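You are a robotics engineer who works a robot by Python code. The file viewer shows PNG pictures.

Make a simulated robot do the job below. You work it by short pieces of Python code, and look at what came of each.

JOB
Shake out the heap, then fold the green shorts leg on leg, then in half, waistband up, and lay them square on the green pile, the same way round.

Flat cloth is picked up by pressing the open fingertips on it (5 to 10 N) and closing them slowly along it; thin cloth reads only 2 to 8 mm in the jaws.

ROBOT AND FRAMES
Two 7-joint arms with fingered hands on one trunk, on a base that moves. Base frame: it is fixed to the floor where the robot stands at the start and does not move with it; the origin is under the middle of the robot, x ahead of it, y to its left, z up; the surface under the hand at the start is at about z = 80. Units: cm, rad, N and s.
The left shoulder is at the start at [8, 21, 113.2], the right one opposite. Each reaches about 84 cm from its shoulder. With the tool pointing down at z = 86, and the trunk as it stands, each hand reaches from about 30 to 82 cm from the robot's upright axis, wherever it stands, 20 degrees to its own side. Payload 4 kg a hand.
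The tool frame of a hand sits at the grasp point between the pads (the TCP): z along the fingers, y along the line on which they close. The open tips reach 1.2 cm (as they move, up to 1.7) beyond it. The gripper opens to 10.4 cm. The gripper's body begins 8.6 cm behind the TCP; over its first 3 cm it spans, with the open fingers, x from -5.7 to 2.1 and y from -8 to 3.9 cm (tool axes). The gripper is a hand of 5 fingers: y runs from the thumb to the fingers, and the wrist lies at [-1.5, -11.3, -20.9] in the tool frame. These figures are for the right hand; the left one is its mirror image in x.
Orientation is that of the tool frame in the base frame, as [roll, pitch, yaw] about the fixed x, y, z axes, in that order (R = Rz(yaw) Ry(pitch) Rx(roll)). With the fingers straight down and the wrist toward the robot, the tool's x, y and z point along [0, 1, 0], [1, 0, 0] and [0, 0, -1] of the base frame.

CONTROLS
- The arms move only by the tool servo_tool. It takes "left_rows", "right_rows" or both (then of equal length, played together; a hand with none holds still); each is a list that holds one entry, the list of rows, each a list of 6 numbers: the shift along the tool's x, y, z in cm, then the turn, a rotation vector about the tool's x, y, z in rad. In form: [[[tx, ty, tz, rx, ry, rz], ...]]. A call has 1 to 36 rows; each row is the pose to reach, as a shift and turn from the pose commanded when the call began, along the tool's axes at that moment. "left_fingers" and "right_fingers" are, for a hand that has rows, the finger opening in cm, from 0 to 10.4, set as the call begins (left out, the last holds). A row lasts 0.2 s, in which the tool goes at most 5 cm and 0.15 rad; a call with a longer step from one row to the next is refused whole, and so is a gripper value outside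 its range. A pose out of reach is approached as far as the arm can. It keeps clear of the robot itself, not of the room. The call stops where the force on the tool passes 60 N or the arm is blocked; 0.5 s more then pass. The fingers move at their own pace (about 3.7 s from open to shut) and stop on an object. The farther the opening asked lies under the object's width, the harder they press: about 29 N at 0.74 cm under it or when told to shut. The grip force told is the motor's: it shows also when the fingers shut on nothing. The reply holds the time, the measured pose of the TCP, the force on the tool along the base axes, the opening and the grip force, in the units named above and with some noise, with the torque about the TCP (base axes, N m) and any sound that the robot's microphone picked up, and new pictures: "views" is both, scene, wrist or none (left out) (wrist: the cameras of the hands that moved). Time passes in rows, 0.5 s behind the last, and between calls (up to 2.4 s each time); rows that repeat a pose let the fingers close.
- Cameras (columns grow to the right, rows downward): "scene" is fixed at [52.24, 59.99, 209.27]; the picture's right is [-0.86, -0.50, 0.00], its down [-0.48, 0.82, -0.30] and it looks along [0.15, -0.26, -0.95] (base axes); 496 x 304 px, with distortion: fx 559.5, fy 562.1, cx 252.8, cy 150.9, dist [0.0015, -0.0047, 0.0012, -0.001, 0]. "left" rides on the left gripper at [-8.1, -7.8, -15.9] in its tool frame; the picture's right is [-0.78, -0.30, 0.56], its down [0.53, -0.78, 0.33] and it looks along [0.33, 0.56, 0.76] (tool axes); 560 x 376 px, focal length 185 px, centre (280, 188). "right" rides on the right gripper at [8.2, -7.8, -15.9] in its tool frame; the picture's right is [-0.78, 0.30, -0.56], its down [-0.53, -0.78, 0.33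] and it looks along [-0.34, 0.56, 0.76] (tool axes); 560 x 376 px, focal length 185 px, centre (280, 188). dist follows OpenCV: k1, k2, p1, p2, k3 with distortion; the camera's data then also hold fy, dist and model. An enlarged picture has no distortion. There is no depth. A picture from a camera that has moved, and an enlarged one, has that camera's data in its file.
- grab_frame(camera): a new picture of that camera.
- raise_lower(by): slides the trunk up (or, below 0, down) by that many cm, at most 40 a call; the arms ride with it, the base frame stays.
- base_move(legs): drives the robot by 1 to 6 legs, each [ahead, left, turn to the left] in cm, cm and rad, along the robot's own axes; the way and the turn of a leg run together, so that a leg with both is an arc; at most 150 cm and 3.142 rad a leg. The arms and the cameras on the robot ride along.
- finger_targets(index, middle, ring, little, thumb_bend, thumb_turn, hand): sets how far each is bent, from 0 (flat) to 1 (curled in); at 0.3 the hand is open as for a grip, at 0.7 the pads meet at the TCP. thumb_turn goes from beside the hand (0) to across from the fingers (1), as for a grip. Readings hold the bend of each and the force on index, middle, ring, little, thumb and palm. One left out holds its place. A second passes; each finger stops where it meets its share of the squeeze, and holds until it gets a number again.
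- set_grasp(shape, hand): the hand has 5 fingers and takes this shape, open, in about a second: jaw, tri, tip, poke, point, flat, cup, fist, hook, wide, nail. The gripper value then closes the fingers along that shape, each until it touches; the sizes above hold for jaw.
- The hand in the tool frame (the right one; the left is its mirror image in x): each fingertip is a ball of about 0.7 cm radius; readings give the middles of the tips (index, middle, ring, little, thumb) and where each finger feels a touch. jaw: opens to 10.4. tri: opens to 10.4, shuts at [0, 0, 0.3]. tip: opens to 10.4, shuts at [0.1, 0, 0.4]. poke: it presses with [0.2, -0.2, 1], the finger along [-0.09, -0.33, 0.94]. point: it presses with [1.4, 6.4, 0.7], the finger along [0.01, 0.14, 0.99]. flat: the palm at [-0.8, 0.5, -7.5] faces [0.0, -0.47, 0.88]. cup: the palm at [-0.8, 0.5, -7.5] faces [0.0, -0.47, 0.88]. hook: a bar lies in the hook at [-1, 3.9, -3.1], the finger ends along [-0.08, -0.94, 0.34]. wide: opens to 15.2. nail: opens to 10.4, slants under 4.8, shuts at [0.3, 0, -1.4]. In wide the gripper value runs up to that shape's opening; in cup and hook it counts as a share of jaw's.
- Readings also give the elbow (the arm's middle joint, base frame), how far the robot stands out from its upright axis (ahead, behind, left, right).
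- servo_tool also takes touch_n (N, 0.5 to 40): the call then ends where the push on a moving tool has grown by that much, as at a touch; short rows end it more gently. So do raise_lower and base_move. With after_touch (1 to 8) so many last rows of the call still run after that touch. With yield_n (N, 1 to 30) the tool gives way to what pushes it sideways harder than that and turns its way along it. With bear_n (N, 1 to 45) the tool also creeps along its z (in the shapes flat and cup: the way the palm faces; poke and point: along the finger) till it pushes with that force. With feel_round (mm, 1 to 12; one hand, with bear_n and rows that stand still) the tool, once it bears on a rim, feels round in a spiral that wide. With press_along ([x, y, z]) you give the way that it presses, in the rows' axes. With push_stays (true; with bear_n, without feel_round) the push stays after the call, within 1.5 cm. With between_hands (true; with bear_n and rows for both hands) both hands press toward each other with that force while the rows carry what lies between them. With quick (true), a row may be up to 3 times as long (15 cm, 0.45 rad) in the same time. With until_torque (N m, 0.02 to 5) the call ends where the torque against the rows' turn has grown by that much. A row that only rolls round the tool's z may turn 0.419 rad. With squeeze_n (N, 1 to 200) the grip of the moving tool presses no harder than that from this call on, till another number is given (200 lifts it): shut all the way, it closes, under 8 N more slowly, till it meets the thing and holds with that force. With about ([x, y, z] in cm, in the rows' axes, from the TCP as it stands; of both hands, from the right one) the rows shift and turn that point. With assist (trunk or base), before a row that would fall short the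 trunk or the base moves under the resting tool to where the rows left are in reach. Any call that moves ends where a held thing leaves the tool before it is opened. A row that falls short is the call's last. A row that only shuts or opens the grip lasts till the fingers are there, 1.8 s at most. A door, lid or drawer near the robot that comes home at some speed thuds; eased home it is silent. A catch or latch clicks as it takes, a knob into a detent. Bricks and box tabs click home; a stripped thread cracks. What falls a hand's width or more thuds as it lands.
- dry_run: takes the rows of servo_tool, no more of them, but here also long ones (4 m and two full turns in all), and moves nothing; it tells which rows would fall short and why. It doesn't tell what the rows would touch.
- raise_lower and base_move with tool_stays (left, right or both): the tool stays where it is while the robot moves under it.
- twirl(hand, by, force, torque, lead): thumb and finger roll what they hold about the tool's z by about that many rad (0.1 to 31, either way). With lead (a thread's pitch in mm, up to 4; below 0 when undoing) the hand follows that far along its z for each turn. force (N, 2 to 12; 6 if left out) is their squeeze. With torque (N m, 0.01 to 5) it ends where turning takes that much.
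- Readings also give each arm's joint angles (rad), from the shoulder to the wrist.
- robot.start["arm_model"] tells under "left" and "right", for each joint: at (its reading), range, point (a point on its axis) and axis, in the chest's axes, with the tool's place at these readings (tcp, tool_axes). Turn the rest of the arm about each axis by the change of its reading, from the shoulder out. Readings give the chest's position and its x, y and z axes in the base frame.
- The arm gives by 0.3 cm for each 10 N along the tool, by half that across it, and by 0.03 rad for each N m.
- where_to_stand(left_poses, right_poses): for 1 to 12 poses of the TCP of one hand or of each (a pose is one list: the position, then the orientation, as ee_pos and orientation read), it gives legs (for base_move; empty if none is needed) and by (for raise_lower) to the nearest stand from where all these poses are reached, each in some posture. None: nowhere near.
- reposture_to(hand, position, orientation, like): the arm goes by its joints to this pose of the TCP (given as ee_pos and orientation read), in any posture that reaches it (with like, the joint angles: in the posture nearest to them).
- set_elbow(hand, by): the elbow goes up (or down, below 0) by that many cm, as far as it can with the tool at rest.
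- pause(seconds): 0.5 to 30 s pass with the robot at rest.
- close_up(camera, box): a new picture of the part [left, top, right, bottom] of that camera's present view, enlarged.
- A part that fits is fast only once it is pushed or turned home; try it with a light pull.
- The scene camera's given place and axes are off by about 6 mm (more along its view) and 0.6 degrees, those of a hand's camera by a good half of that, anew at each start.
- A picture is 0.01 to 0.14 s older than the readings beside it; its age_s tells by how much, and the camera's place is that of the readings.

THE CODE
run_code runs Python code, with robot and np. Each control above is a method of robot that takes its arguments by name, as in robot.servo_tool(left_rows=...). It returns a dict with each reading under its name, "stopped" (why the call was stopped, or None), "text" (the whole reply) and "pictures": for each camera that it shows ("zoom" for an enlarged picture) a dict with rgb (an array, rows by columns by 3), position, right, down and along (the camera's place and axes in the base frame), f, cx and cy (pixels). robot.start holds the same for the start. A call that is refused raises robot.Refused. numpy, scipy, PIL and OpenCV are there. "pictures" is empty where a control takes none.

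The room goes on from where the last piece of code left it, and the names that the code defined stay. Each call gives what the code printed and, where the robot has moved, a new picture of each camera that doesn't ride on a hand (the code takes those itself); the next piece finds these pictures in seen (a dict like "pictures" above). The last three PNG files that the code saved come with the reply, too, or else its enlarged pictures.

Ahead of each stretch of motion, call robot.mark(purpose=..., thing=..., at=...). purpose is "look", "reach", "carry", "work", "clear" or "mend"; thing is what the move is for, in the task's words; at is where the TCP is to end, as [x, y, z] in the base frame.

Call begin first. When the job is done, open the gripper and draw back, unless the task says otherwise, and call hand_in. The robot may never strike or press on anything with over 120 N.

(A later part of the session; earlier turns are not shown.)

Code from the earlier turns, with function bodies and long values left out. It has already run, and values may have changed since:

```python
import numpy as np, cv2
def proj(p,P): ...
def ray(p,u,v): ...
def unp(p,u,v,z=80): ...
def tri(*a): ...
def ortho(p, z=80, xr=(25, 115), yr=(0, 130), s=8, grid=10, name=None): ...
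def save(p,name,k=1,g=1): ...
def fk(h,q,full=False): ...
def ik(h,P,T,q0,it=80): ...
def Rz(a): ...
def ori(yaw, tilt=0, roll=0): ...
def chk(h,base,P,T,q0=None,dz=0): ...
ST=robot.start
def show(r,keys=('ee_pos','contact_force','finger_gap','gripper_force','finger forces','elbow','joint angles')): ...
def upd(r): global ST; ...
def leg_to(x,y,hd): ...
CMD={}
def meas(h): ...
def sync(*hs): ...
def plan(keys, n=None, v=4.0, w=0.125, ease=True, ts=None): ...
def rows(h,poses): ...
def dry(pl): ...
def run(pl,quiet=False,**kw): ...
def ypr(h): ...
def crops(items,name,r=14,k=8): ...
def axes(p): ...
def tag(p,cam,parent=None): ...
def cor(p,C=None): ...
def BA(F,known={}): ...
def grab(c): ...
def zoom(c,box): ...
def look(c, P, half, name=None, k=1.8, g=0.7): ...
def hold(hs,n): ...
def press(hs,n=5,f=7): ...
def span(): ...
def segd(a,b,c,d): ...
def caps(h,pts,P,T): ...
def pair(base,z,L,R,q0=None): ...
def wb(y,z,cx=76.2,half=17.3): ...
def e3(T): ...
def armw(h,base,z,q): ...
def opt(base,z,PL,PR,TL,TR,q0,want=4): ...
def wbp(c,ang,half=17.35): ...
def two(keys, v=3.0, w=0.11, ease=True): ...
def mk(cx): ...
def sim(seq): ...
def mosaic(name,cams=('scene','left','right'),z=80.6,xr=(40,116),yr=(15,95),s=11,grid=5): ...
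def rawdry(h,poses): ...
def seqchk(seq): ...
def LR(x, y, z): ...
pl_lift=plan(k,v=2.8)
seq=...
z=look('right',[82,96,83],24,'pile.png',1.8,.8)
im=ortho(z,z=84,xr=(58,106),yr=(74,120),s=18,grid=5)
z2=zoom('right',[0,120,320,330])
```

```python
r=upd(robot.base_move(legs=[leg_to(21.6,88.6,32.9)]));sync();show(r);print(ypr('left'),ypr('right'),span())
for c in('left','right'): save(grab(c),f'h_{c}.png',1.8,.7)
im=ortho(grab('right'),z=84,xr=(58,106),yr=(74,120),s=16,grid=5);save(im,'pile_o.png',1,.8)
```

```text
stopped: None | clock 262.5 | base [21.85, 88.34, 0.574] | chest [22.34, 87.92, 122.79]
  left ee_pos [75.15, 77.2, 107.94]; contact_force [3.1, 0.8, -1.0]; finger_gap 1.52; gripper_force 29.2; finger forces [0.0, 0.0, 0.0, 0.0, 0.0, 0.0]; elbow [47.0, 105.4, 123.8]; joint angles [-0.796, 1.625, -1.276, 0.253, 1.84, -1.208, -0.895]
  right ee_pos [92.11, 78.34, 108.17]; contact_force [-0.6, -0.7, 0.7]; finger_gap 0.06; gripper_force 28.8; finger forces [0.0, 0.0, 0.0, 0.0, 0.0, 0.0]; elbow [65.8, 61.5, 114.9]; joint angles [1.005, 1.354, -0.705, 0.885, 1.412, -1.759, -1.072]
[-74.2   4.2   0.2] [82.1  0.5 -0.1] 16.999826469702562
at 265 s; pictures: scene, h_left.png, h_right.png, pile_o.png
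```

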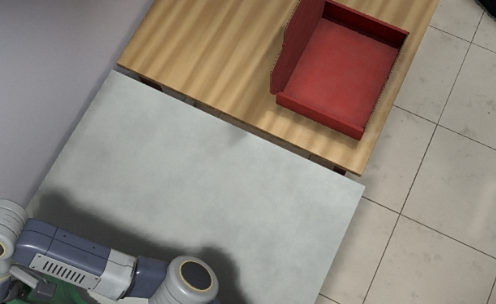

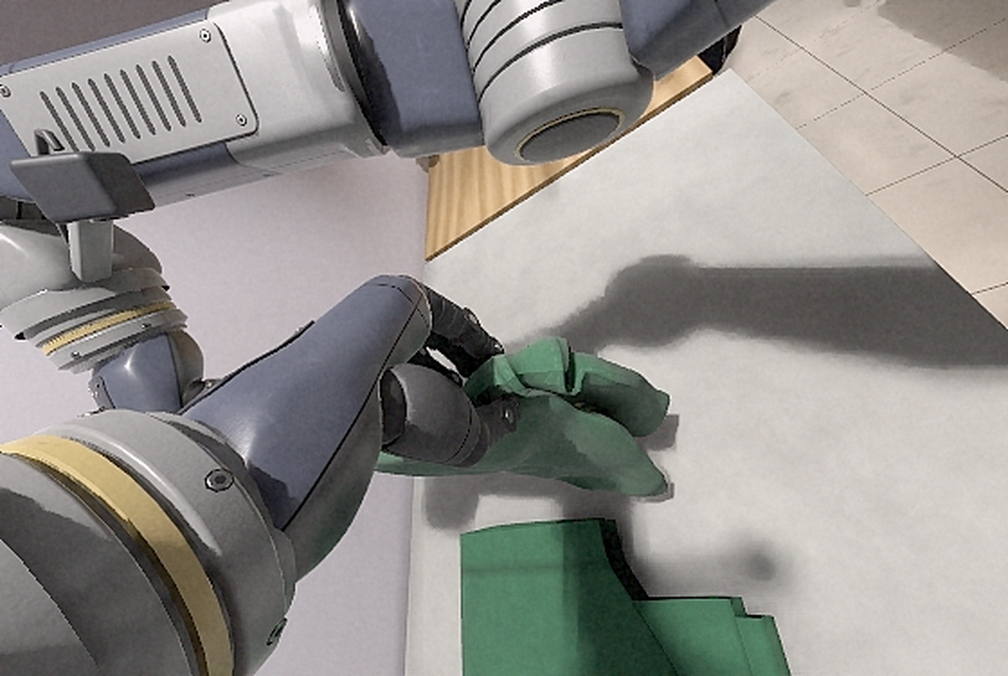

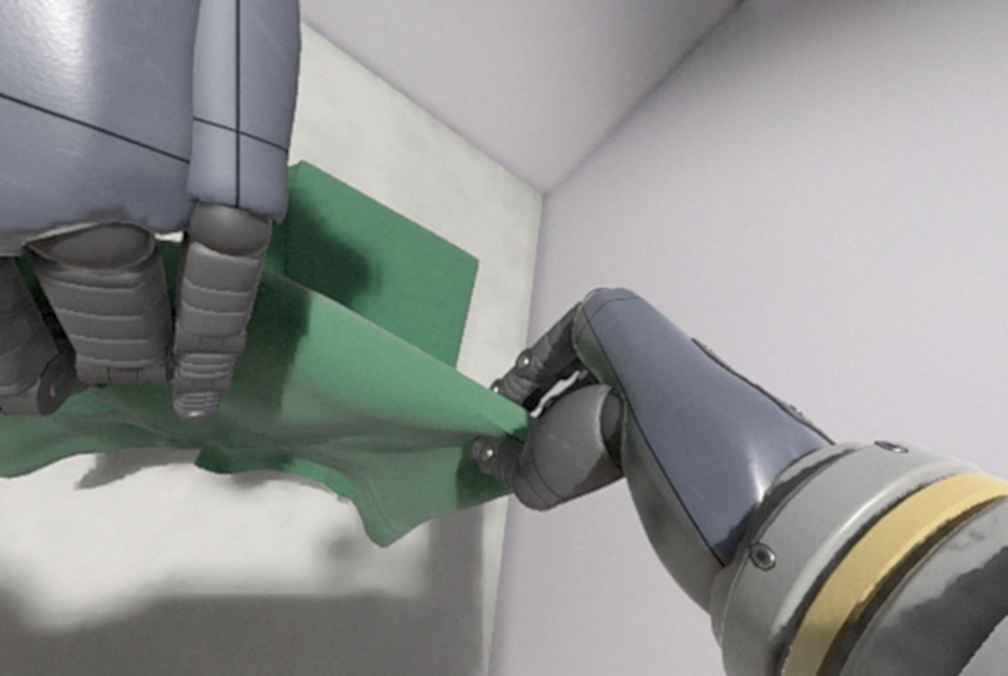

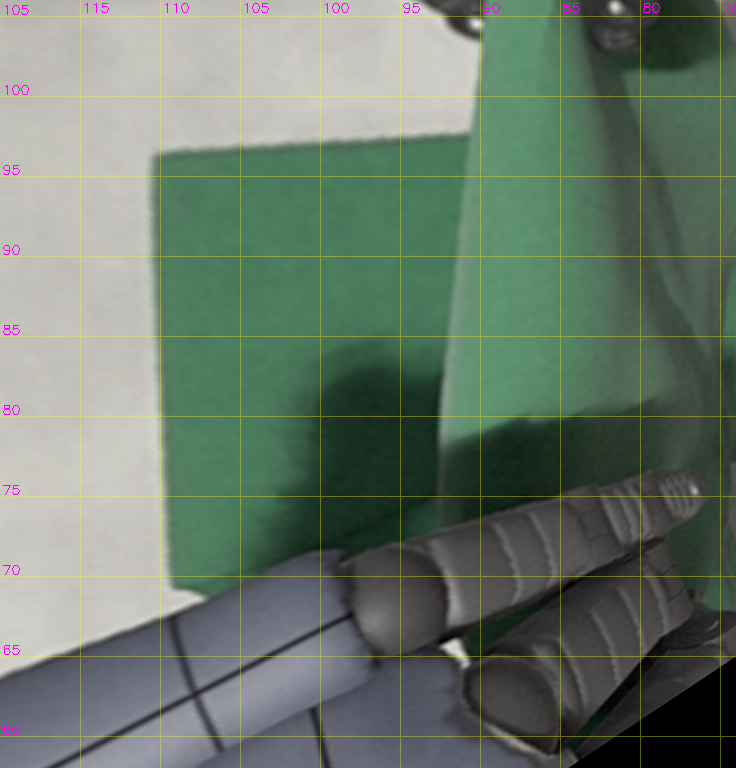

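```python
zl=zoom('left',[200,160,420,376]);save(zl,'zl.png',1.6,.6)
zr=zoom('right',[0,200,300,340]);save(zr,'zr.png',1.8,.6)
pl_=grab('left');pr_=grab('right')
print(pl_['position'],pr_['position'])
for nm,p,u,v in (('hemA',pl_,668/1.8,400/1.8),('hemB',pl_,668/1.8,485/1.8),('wb spine',pr_,385/1.8,545/1.8),('wb outer',pr_,197/1.8,465/1.8)):
    print(nm,[np.round(unp(p,u,v,z),1) for z in (84,88,92)])
print(zl['rgb'].shape,zr['rgb'].shape)
```

```text
[ 64.57  84.05 123.23] [ 82.88  72.17 123.9 ]
hemA [array([70. , 72.4, 84. ]), array([69.5, 73.6, 88. ]), array([68.9, 74.8, 92. ])]
hemB [array([72.2, 80.8, 84. ]), array([71.4, 81.2, 88. ]), array([70.6, 81.5, 92. ])]
wb spine [array([95.7, 69.5, 84. ]), array([94.4, 69.8, 88. ]), array([93.1, 70. , 92. ])]
wb outer [array([77.7, 72.8, 84. ]), array([78.2, 72.8, 88. ]), array([78.7, 72.7, 92. ])]
(376, 560, 3) (376, 560, 3)
at 267 s; pictures: zl.png, zr.png
```

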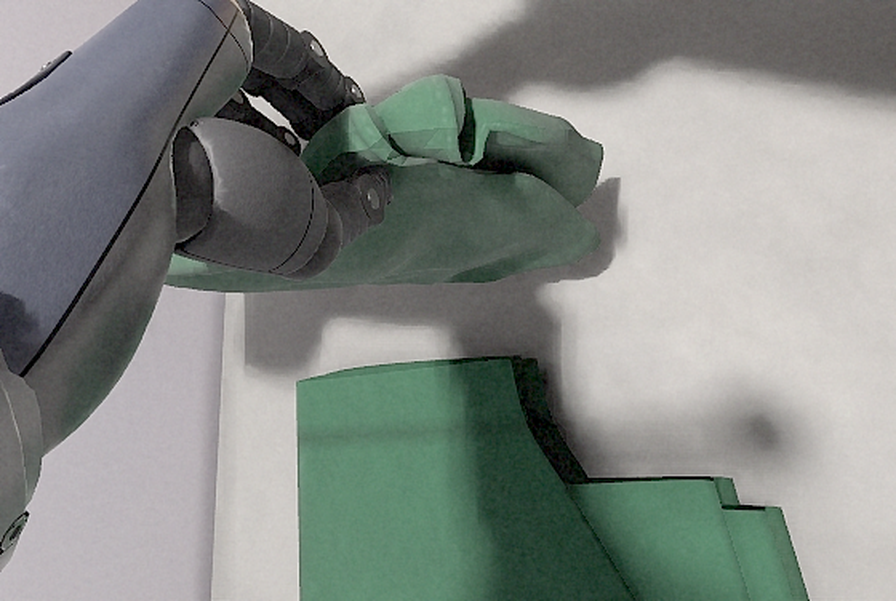

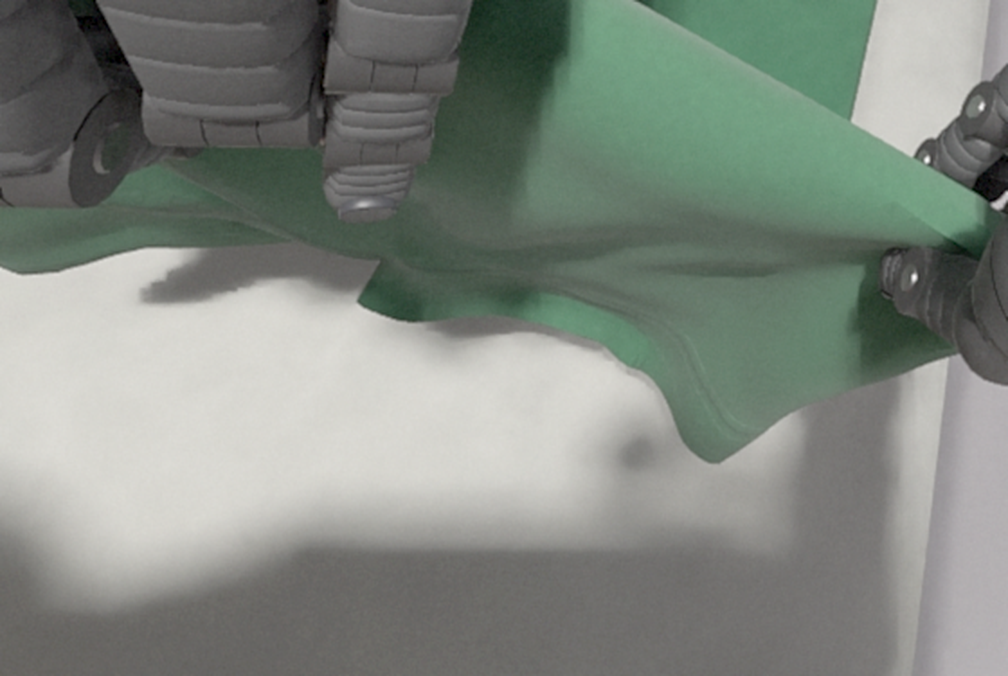

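```python
k={'left':[],'right':[]}
for (x,y,z) in [(92.3,79,104),(92.7,83.5,100.5),(92.9,90,99),(92.7,96,94.5),(92.4,102,89),(92.3,105.5,86.6)]:
    L,R=LR(x,y,z);k['left'].append((L,ori(-73,6)));k['right'].append((R,ori(80,0)))
pl=plan(k,v=2.2);d=dry(pl)
if 'every row is in reach' in d['text']:
    r=run(pl)
    for c in('left','right'): save(grab(c),f'h_{c}.png',1.8,.7)
    im=ortho(grab('right'),z=85,xr=(58,106),yr=(74,120),s=16,grid=5);save(im,'pile_o.png',1,.8)
```

```text
17 rows: every row is in reach
left fingertips at the last pose, as now bent (base frame): [[75.4, 102.8, 86.4], [76.7, 103.3, 86.4], [78.2, 104.3, 86.7], [80.6, 102.0, 88.2], [75.1, 105.0, 86.4]]
right fingertips at the last pose, as now bent (base frame): [[91.7, 105.5, 86.3], [93.3, 105.3, 86.2], [95.1, 105.3, 86.5], [97.2, 108.5, 87.7], [91.9, 103.4, 86.3]]
left joints allow a turn about the tool's z of: [0.0, -0.698]
right joints allow a turn about the tool's z of: [2.094, -0.175]
stopped: None | clock 270.7 | base [21.87, 88.37, 0.572] | chest [22.24, 88.23, 122.76]
  left ee_pos [75.31, 104.44, 86.75]; contact_force [2.3, -1.3, 3.9]; finger_gap 1.51; gripper_force 28.4; finger forces [0.0, 0.1, 0.0, 0.0, 0.0, 0.0]; elbow [43.0, 121.0, 111.5]; joint angles [-0.243, 1.211, -1.213, 0.394, 1.876, -1.189, -1.464]
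  right ee_pos [92.36, 105.64, 86.86]; contact_force [-0.4, -6.4, 8.9]; finger_gap 0.08; gripper_force 28.6; finger forces [0.1, 0.1, 0.0, 0.0, 0.0, 0.1]; elbow [66.3, 78.1, 108.5]; joint angles [0.398, 1.122, -0.789, 0.513, 1.225, -1.114, -1.014]
at 271 s; pictures: scene, h_left.png, h_right.png, pile_o.png
```

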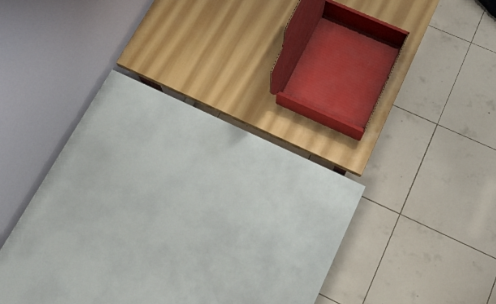

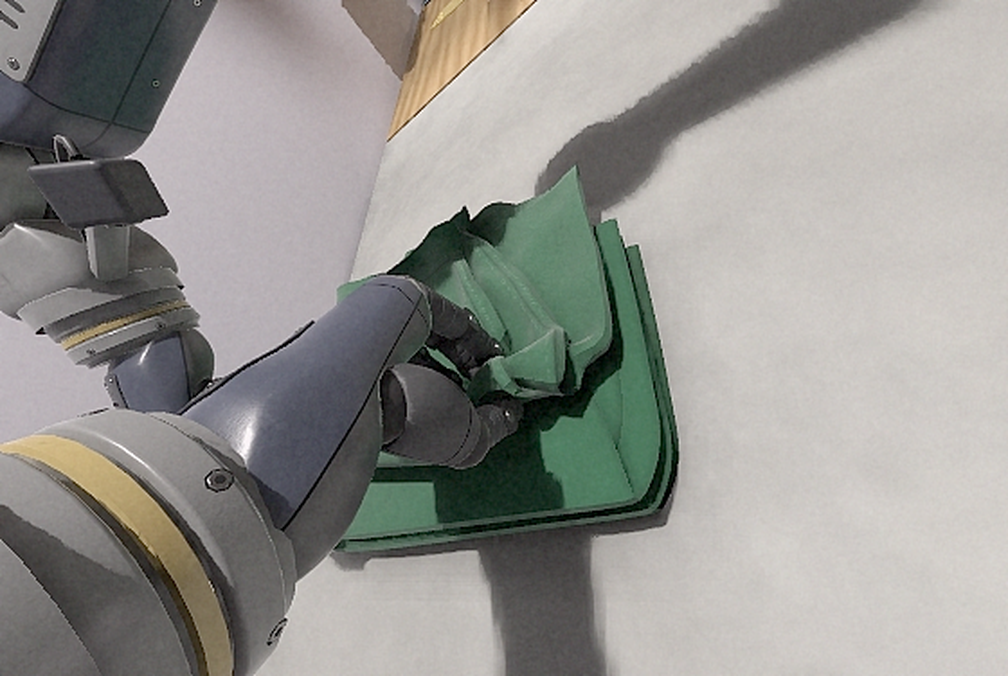

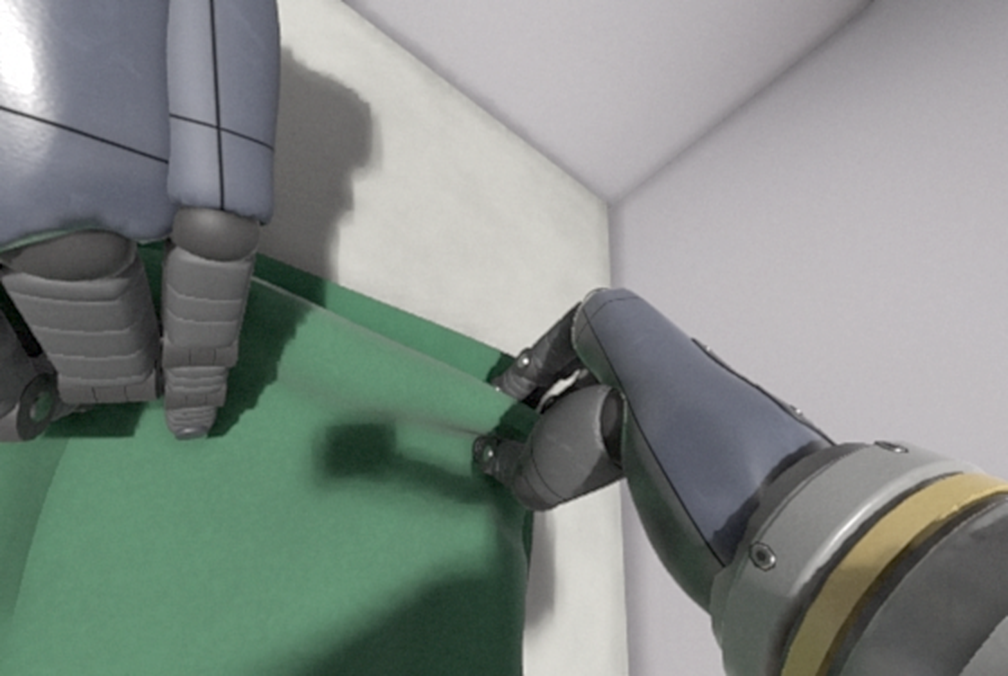

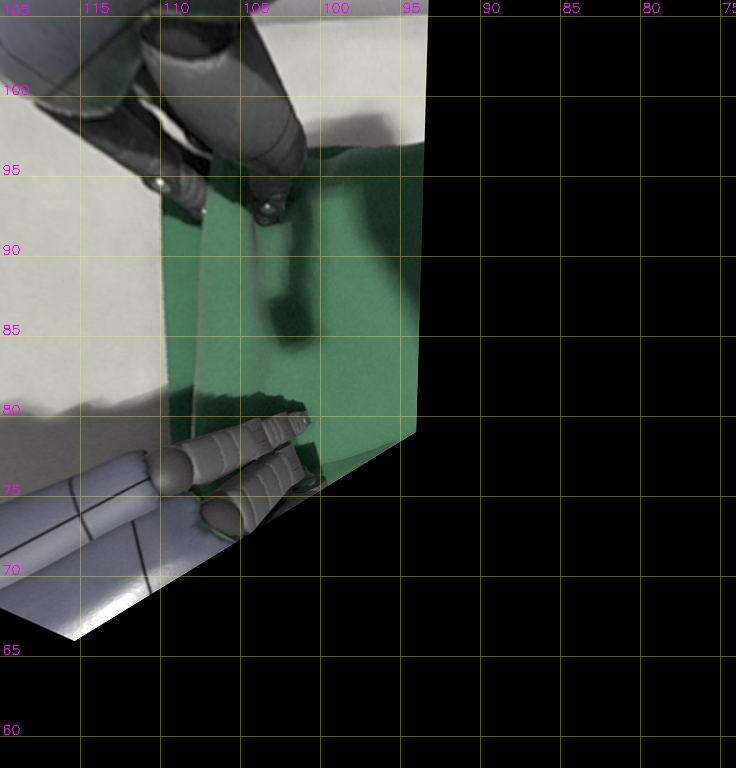

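```python
zl=zoom('left',[170,70,410,320]);save(zl,'zl.png',1.8,.6)
p=grab('left')
im=ortho(zl,z=84.8,xr=(58,106),yr=(74,120),s=16,grid=5);save(im,'pile_o.png',1,.6)
pr=grab('right')
# pile's fold edge, seen from both sides
for z in (83.5,84,84.5,85,85.5):
    print(z,np.round(unp(p,640/1.8,500/1.8,z),1),np.round(unp(p,340/1.8,538/1.8,z),1),np.round(unp(pr,260/1.8,254/1.8,z),1),np.round(unp(pr,505/1.8,352/1.8,z),1))
```

```text
83.5 [ 69.5 109.8  83.5] [ 94.6 111.6  83.5] [ 78.  110.1  83.5] [ 93.8 110.9  83.5]
84 [ 69.4 109.9  84. ] [ 93.8 111.6  84. ] [ 78.2 109.8  84. ] [ 93.5 110.6  84. ]
84.5 [ 69.2 109.9  84.5] [ 93.  111.6  84.5] [ 78.3 109.6  84.5] [ 93.2 110.3  84.5]
85 [ 69.1 110.   85. ] [ 92.2 111.6  85. ] [ 78.4 109.3  85. ] [ 92.9 110.   85. ]
85.5 [ 69.  110.   85.5] [ 91.3 111.6  85.5] [ 78.5 109.   85.5] [ 92.7 109.7  85.5]
at 271 s; pictures: zl.png, pile_o.png
```

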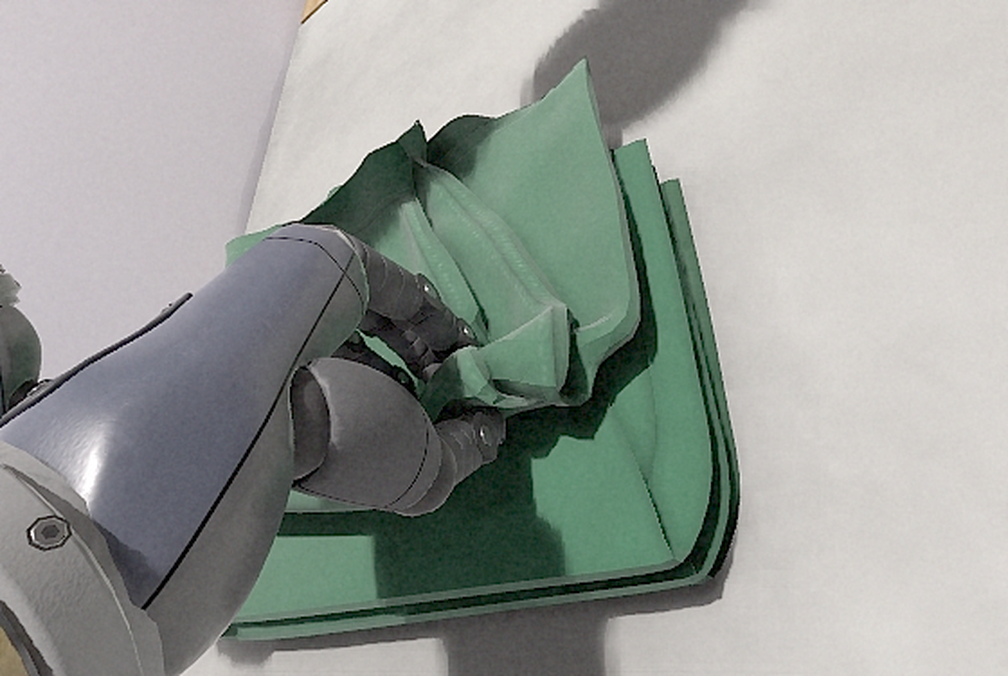

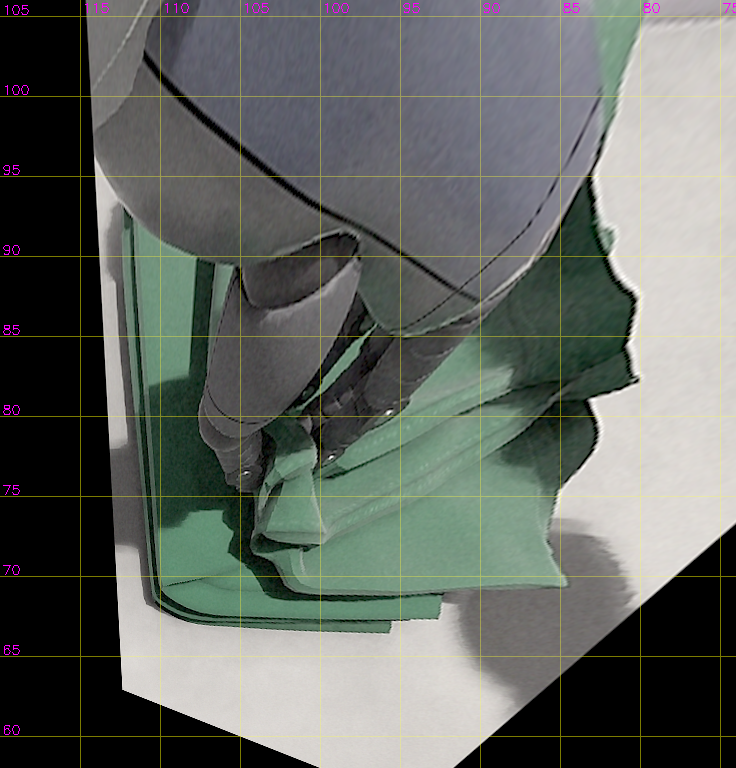

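```python
PL,TL=CMD['left'];PR,TR=CMD['right']
k={'left':[(PL+[0,.7,.5],TL),(PL+[-.6,3.2,.9],TL),(PL+[-1.5,6.2,1.1],ori(-73,6))],
   'right':[(PR+[0,.7,.7],TR),(PR+[-.1,3,1.0],TR),(PR+[-.3,5.4,1.3],ori(80,2))]}
pl=plan(k,n=11,ts=[0,2,6.5,11],ease=False);d=dry(pl)
if 'every row is in reach' in d['text']:
    robot.mark(purpose='clear',thing='folded green shorts',at=[float(x) for x in PR+[-.3,5.4,1.3]])
    r=run(pl,left_fingers=6.5,right_fingers=6.0)
    for c in('left','right'): save(grab(c),f'h_{c}.png',1.8,.7)
    zl=zoom('left',[170,70,410,320]);save(zl,'zl.png',1.8,.6)
```

```text
11 rows: every row is in reach
left fingertips at the last pose, as now bent (base frame): [[73.9, 109.0, 87.5], [75.2, 109.5, 87.5], [76.7, 110.5, 87.8], [79.0, 108.2, 89.3], [73.5, 111.2, 87.5]]
right fingertips at the last pose, as now bent (base frame): [[91.4, 111.0, 87.5], [93.0, 110.8, 87.4], [94.8, 110.7, 87.7], [96.9, 113.8, 89.1], [91.6, 108.9, 87.5]]
left joints allow a turn about the tool's z of: [0.175, -3.142]
right joints allow a turn about the tool's z of: [1.92, -0.175]
stopped: None | clock 274.3 | base [21.87, 88.38, 0.574] | chest [22.38, 88.44, 122.77]
  left ee_pos [73.82, 110.81, 87.63]; contact_force [1.8, -0.4, -0.2]; finger_gap 6.35; gripper_force 0.1; finger forces [0.0, 0.0, 0.0, 0.0, 0.1, 0.0]; elbow [41.2, 124.9, 111.8]; joint angles [-0.091, 1.216, -1.241, 0.469, 1.883, -1.262, -1.499]
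  right ee_pos [91.96, 111.13, 87.77]; contact_force [2.2, -1.8, 0.2]; finger_gap 5.92; gripper_force 0.1; finger forces [0.1, 0.1, 0.0, 0.1, 0.0, 0.0]; elbow [66.4, 81.8, 110.0]; joint angles [0.267, 1.18, -0.747, 0.386, 1.246, -1.052, -1.016]
at 274 s; pictures: scene, h_left.png, h_right.png, zl.png
```

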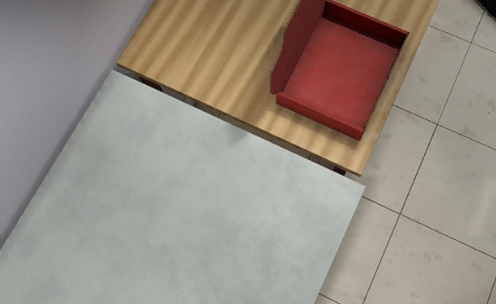

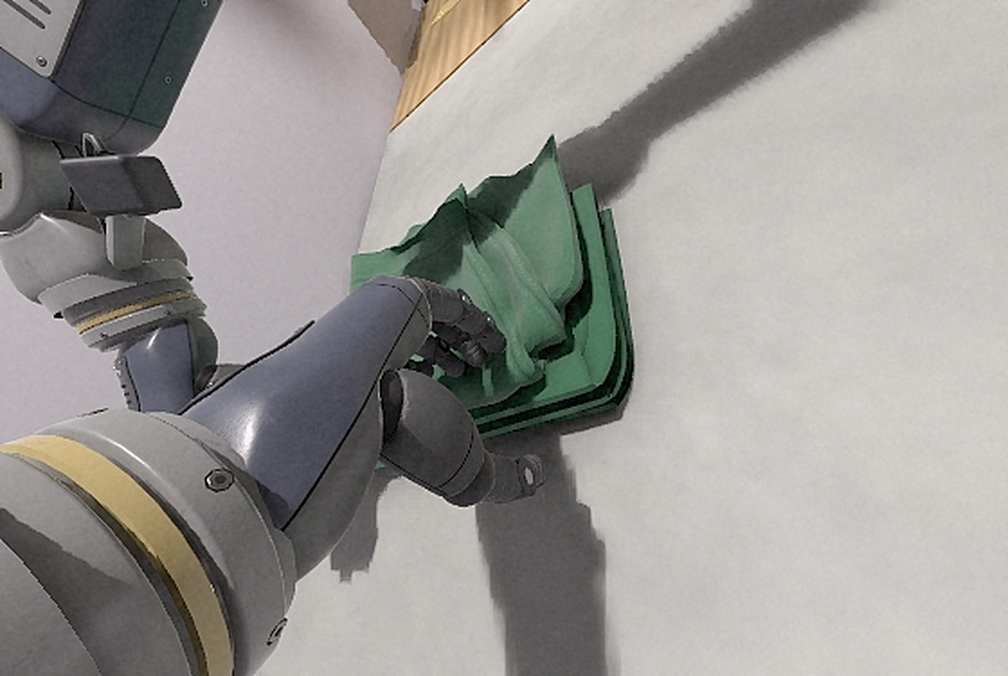

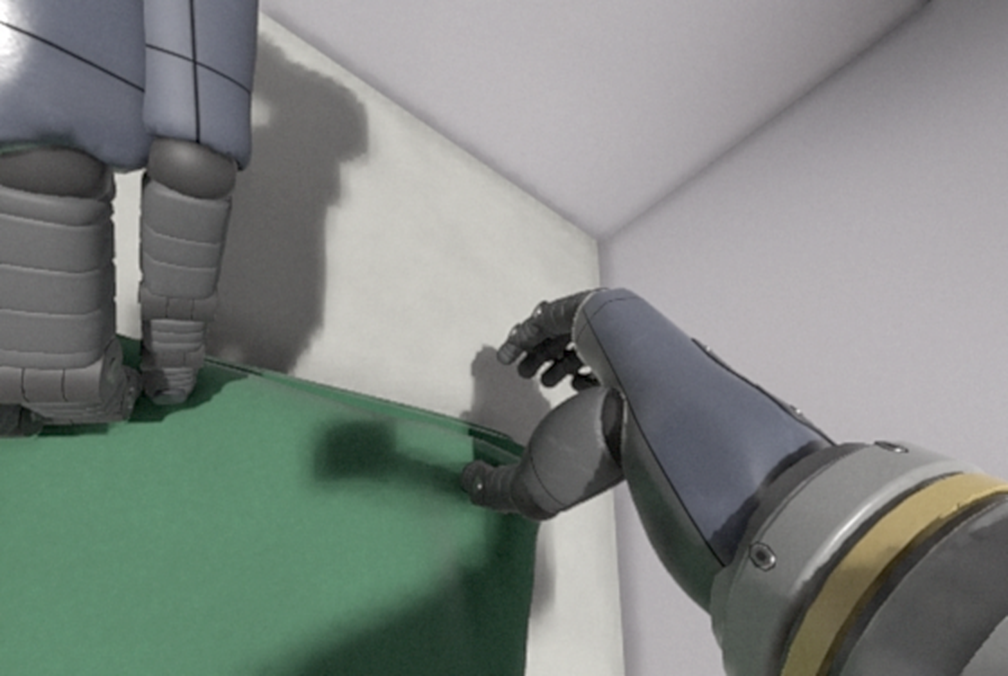

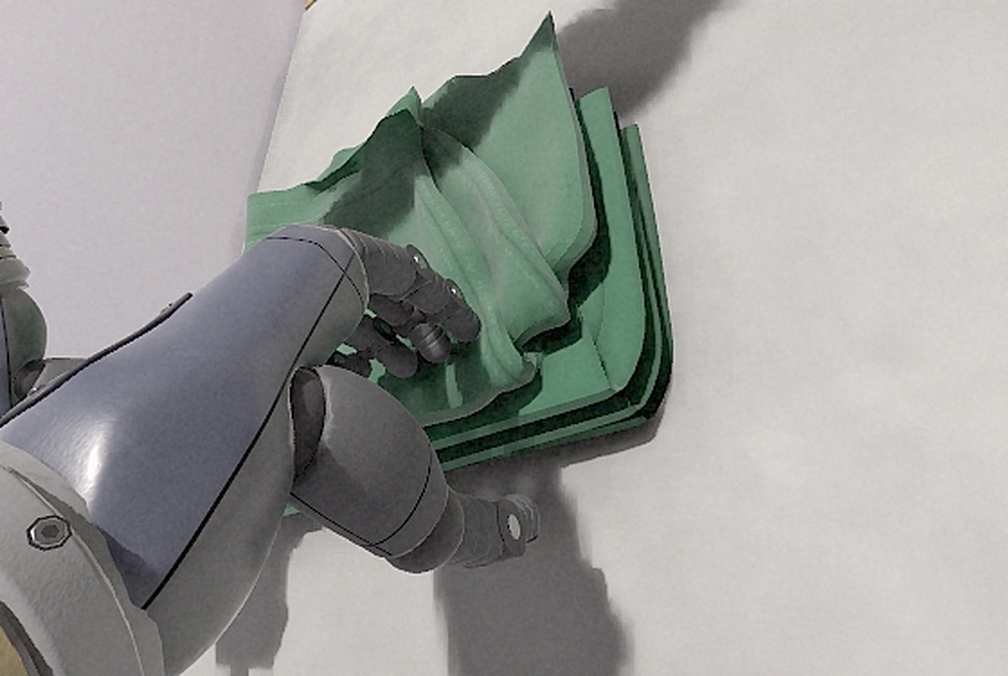

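```python
PL,TL=CMD['left'];PR,TR=CMD['right']
k={'left':[(PL+[-.3,.2,5],TL),(np.array([68,111,99.]),ori(-68,6)),(np.array([63,109,104.]),ori(-60,6))],
   'right':[(PR+[-.3,-.3,5],TR),(np.array([88,100,100.]),ori(78,0)),(np.array([83,84,104.]),ori(72,0))]}
pl=plan(k,v=3.2);d=dry(pl)
if 'every row is in reach' in d['text']:
    robot.mark(purpose='clear',thing='folded green shorts',at=[83,84,104])
    r=run(pl)
    zl=look('left',[82,96,84],23,'zl.png',1.8,.65);zr=look('right',[82,96,84],23,'zr.png',1.8,.65)
    a_=ortho(zl,z=85.5,xr=(60,104),yr=(76,116),s=15,grid=5);b_=ortho(zr,z=85.5,xr=(60,104),yr=(76,116),s=15,grid=5)
    save(np.hstack([a_,b_]),'pile_o.png',1,.65)
```

```text
12 rows: every row is in reach
left fingertips at the last pose, as now bent (base frame): [[64.4, 105.5, 104.0], [65.8, 106.4, 103.9], [67.3, 107.2, 104.4], [68.7, 107.9, 105.6], [60.9, 112.8, 103.2]]
right fingertips at the last pose, as now bent (base frame): [[83.6, 87.9, 103.6], [85.2, 87.4, 103.6], [86.7, 86.9, 104.0], [88.3, 86.6, 105.2], [81.9, 80.7, 103.7]]
left joints allow a turn about the tool's z of: [2.269, -3.491]
right joints allow a turn about the tool's z of: [1.571, -2.269]
the left forearm leant on something, up to 59 N
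hardest press of base, trunk or arm so far: 54 N
stops so far: 1
stopped in row 12 (left hand): the arm was blocked; the commanded pose is now the measured one
stopped: stopped in row 12 (left hand): the arm was blocked; the commanded pose is now the measured one | clock 278.1 | base [21.86, 88.32, 0.572] | chest [22.2, 87.69, 122.73]
  left ee_pos [62.8, 108.36, 103.7]; contact_force [-0.4, 1.2, 0.3]; finger_gap 6.34; gripper_force 0.1; finger forces [0.0, 0.0, 0.1, 0.0, 0.0, 0.1]; elbow [32.0, 135.0, 114.1]; joint angles [0.4, 1.299, -1.244, 1.48, 1.717, -1.241, -0.656]
  right ee_pos [83.08, 84.63, 103.83]; contact_force [0.3, 1.0, 1.2]; finger_gap 5.98; gripper_force 0.0; finger forces [0.0, 0.0, 0.0, 0.0, 0.0, 0.0]; elbow [61.0, 60.9, 106.4]; joint angles [1.103, 1.044, -0.785, 1.515, 1.267, -1.677, -0.59]
at 278 s; hardest press of base, trunk or arm so far: 54 N; pictures: scene, zl.png, zr.png, pile_o.png
```

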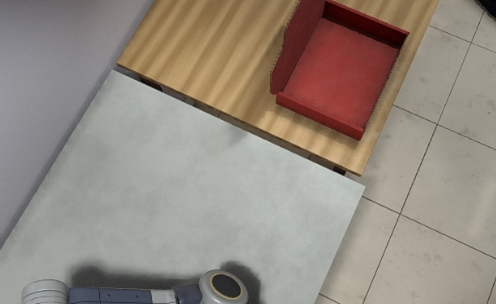

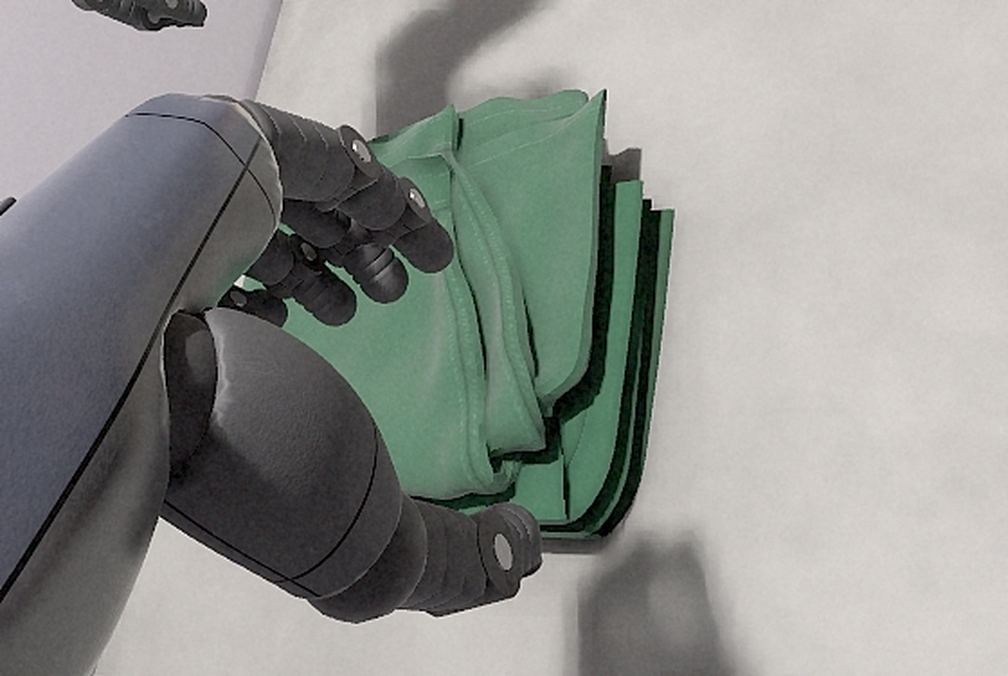

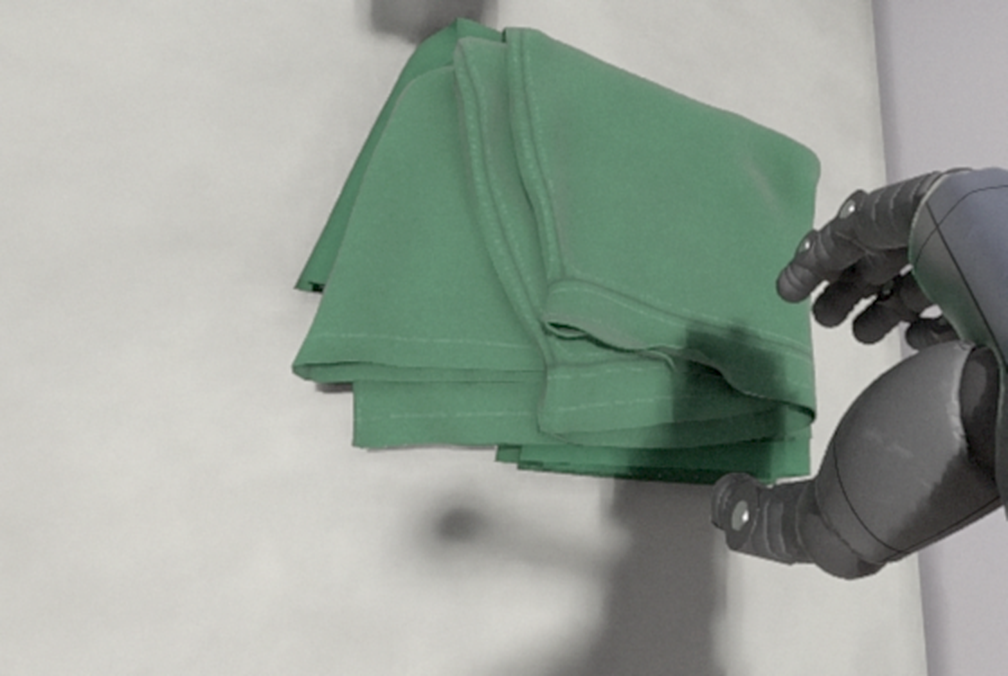

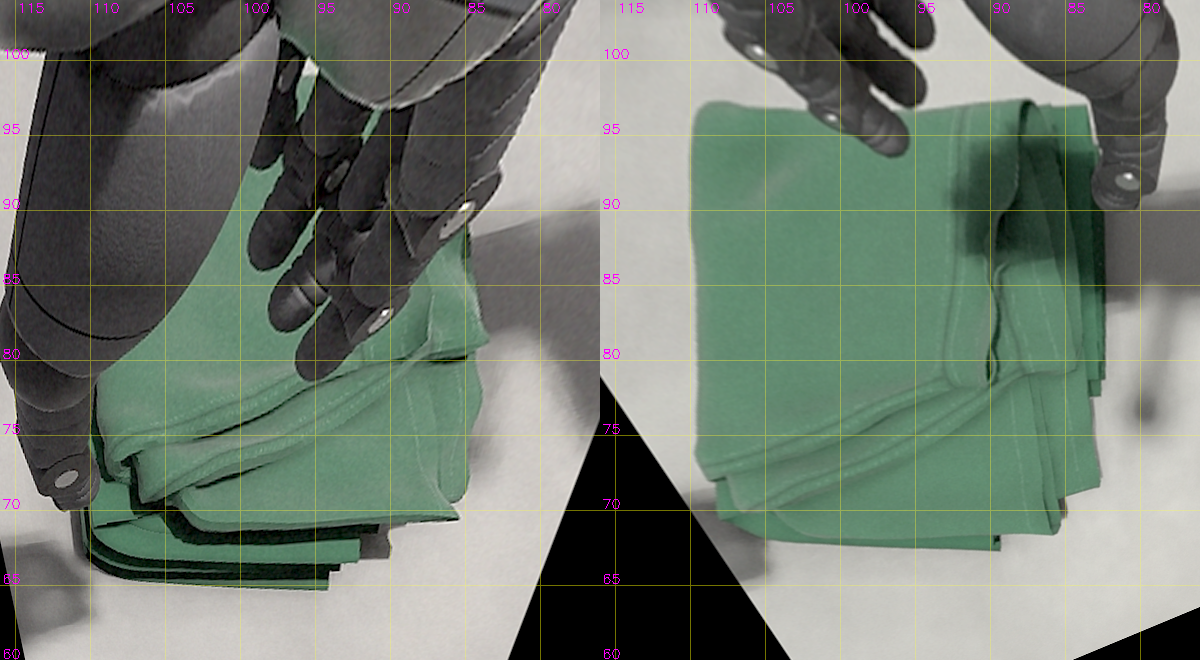

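```python
print(ST['text'])
z1=look('right',[83,87,86],13,'z1.png',1.8,.65)
z2=look('left',[78,87,86],11,'z2.png',1.8,.65)
z3=look('right',[76,105,86],10,'z3.png',1.8,.65)
print(z1['position'],z2['position'])
```

```text
clock: 278.1
left_ee_pos: [62.8, 108.36, 103.7]
left_orientation: [3.028, 0.004, 0.504]
left_contact_force: [-0.4, 1.2, 0.3]
left_ft_torque: [-0.14, -0.14, 0.0]
left_finger_gap: 6.34
left_gripper_force: 0.1
left_shape: jaw
left_bend: [0.45, 0.45, 0.45, 0.45, 0.46, 0.99]
left_finger forces: [0.0, 0.0, 0.1, 0.0, 0.0, 0.1]
left_fingertips: [[-0.56, 3.91, 0.4], [1.09, 3.9, 0.43], [2.75, 3.97, 0.0], [4.41, 4.23, -1.23], [-0.01, -4.03, 0.33]]
left_joint angles: [0.4, 1.299, -1.244, 1.48, 1.717, -1.241, -0.656]
left_elbow: [32.0, 135.0, 114.1]
right_ee_pos: [83.08, 84.63, 103.83]
right_orientation: [-3.14, 0.002, 2.834]
right_contact_force: [0.3, 1.0, 1.2]
right_ft_torque: [0.01, 0.02, -0.09]
right_finger_gap: 5.98
right_gripper_force: 0.0
right_shape: jaw
right_bend: [0.47, 0.47, 0.47, 0.47, 0.47, 1.0]
right_finger forces: [0.0, 0.0, 0.0, 0.0, 0.0, 0.0]
right_fingertips: [[0.56, 3.7, 0.43], [-1.08, 3.71, 0.38], [-2.71, 3.7, 0.0], [-4.23, 3.91, -1.26], [-0.09, -3.82, 0.25]]
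right_joint angles: [1.103, 1.044, -0.785, 1.515, 1.267, -1.677, -0.59]
right_elbow: [61.0, 60.9, 106.4]
left joints allow a turn about the tool's z of: [2.269, -3.491]
right joints allow a turn about the tool's z of: [1.571, -2.269]
the left forearm leant on something, up to 59 N
trunk travel left (down, up): [-60.3, 23.7]
robot x, y, heading: [21.86, 88.32, 0.572]
stands out: [57.0, 27.0, 41.0, 51.0]
chest position: [22.2, 87.69, 122.73]
chest axes: [[0.8411, 0.5409, 0.0007], [-0.5409, 0.8411, 0.005], [0.0021, -0.0046, 1.0]]
hardest press of base, trunk or arm so far: 54 N
stops so far: 1
stopped in row 12 (left hand): the arm was blocked; the commanded pose is now the measured one
[ 72.89  79.98 119.68] [ 50.68 112.88 118.69]
at 278 s; hardest press of base, trunk or arm so far: 54 N; pictures: z1.png, z2.png, z3.png
```

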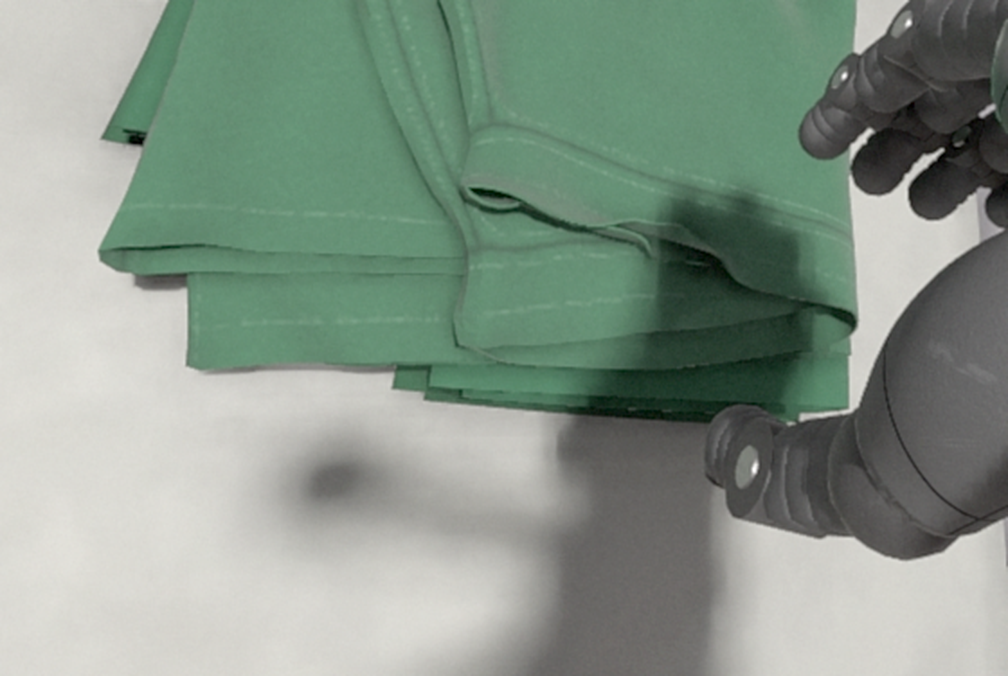

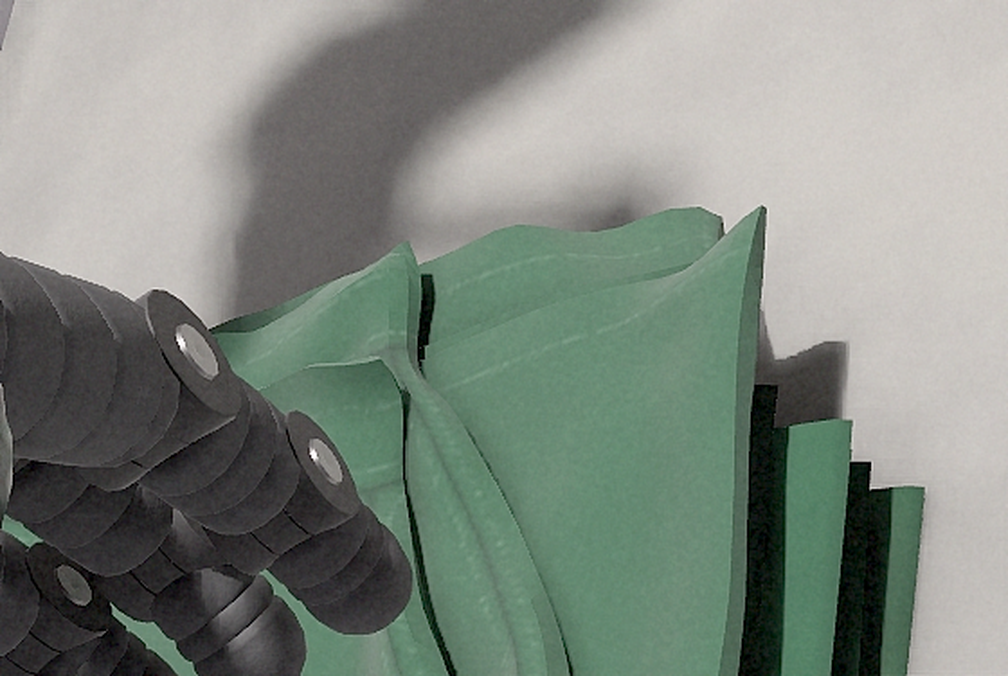

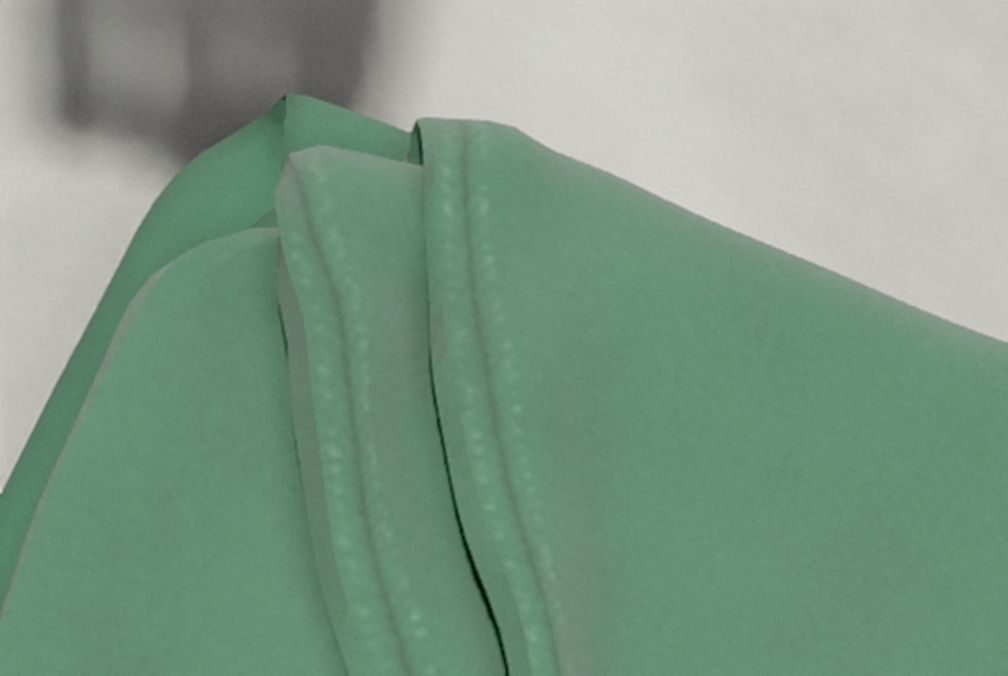

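```python
for nm,a_,b_ in (('Aw',(463,183),(385,357)),('Bw',(457,345),(408,242)),('Bw seam',(470,250),(400,345)),('Aw seam',(478,130),(402,480)),('Bh',(99,253),(764,206)),('Ah',(188,366),(720,218)),('pile hem',(103,137),(851,420))):
    print(nm,tri((z1,a_[0]/1.8,a_[1]/1.8),(z2,b_[0]/1.8,b_[1]/1.8)))
for nm,uv in (('spine wb',(856,322)),('Aw mid',(680,225)),('Aw mid2',(740,282)),('Aw 560',(560,217)),('Bw mid',(620,368)),('Bw 810',(812,350)),('pile wb',(848,408))):
    print(nm,[np.round(unp(z1,uv[0]/1.8,uv[1]/1.8,z),1) for z in (84.5,86,87.5)])
z4=look('right',[88,87.5,86],9,'z1.png',1.8,.55)
```

```text
Aw (array([78.17, 89.63, 88.38]), [0.31, 0.31])
Bw (array([79.61, 84.41, 86.7 ]), [0.46, 0.46])
Bw seam (array([79.35, 87.83, 86.46]), [0.42, 0.42])
Aw seam (array([78.5 , 92.36, 86.48]), [0.22, 0.22])
Bh (array([68.74, 85.81, 86.13]), [0.3, 0.3])
Ah (array([71.85, 83.13, 82.88]), [0.36, 0.36])
pile hem (array([67.3 , 90.35, 82.92]), [0.48, 0.48])
spine wb [array([98.1, 87.7, 84.5]), array([97.1, 87.4, 86. ]), array([96. , 87.1, 87.5])]
Aw mid [array([88.1, 90.8, 84.5]), array([87.5, 90.3, 86. ]), array([86.8, 89.8, 87.5])]
Aw mid2 [array([91.4, 88.7, 84.5]), array([90.7, 88.3, 86. ]), array([89.9, 87.9, 87.5])]
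Aw 560 [array([82.6, 90. , 84.5]), array([82.2, 89.6, 86. ]), array([81.8, 89.2, 87.5])]
Bw mid [array([86.2, 84.3, 84.5]), array([85.6, 84.1, 86. ]), array([85. , 83.9, 87.5])]
Bw 810 [array([95.6, 86.1, 84.5]), array([94.6, 85.8, 86. ]), array([93.7, 85.6, 87.5])]
pile wb [array([97.8, 83.7, 84.5]), array([96.7, 83.5, 86. ]), array([95.7, 83.4, 87.5])]
at 278 s; hardest press of base, trunk or arm so far: 54 N; pictures: z1.png
```

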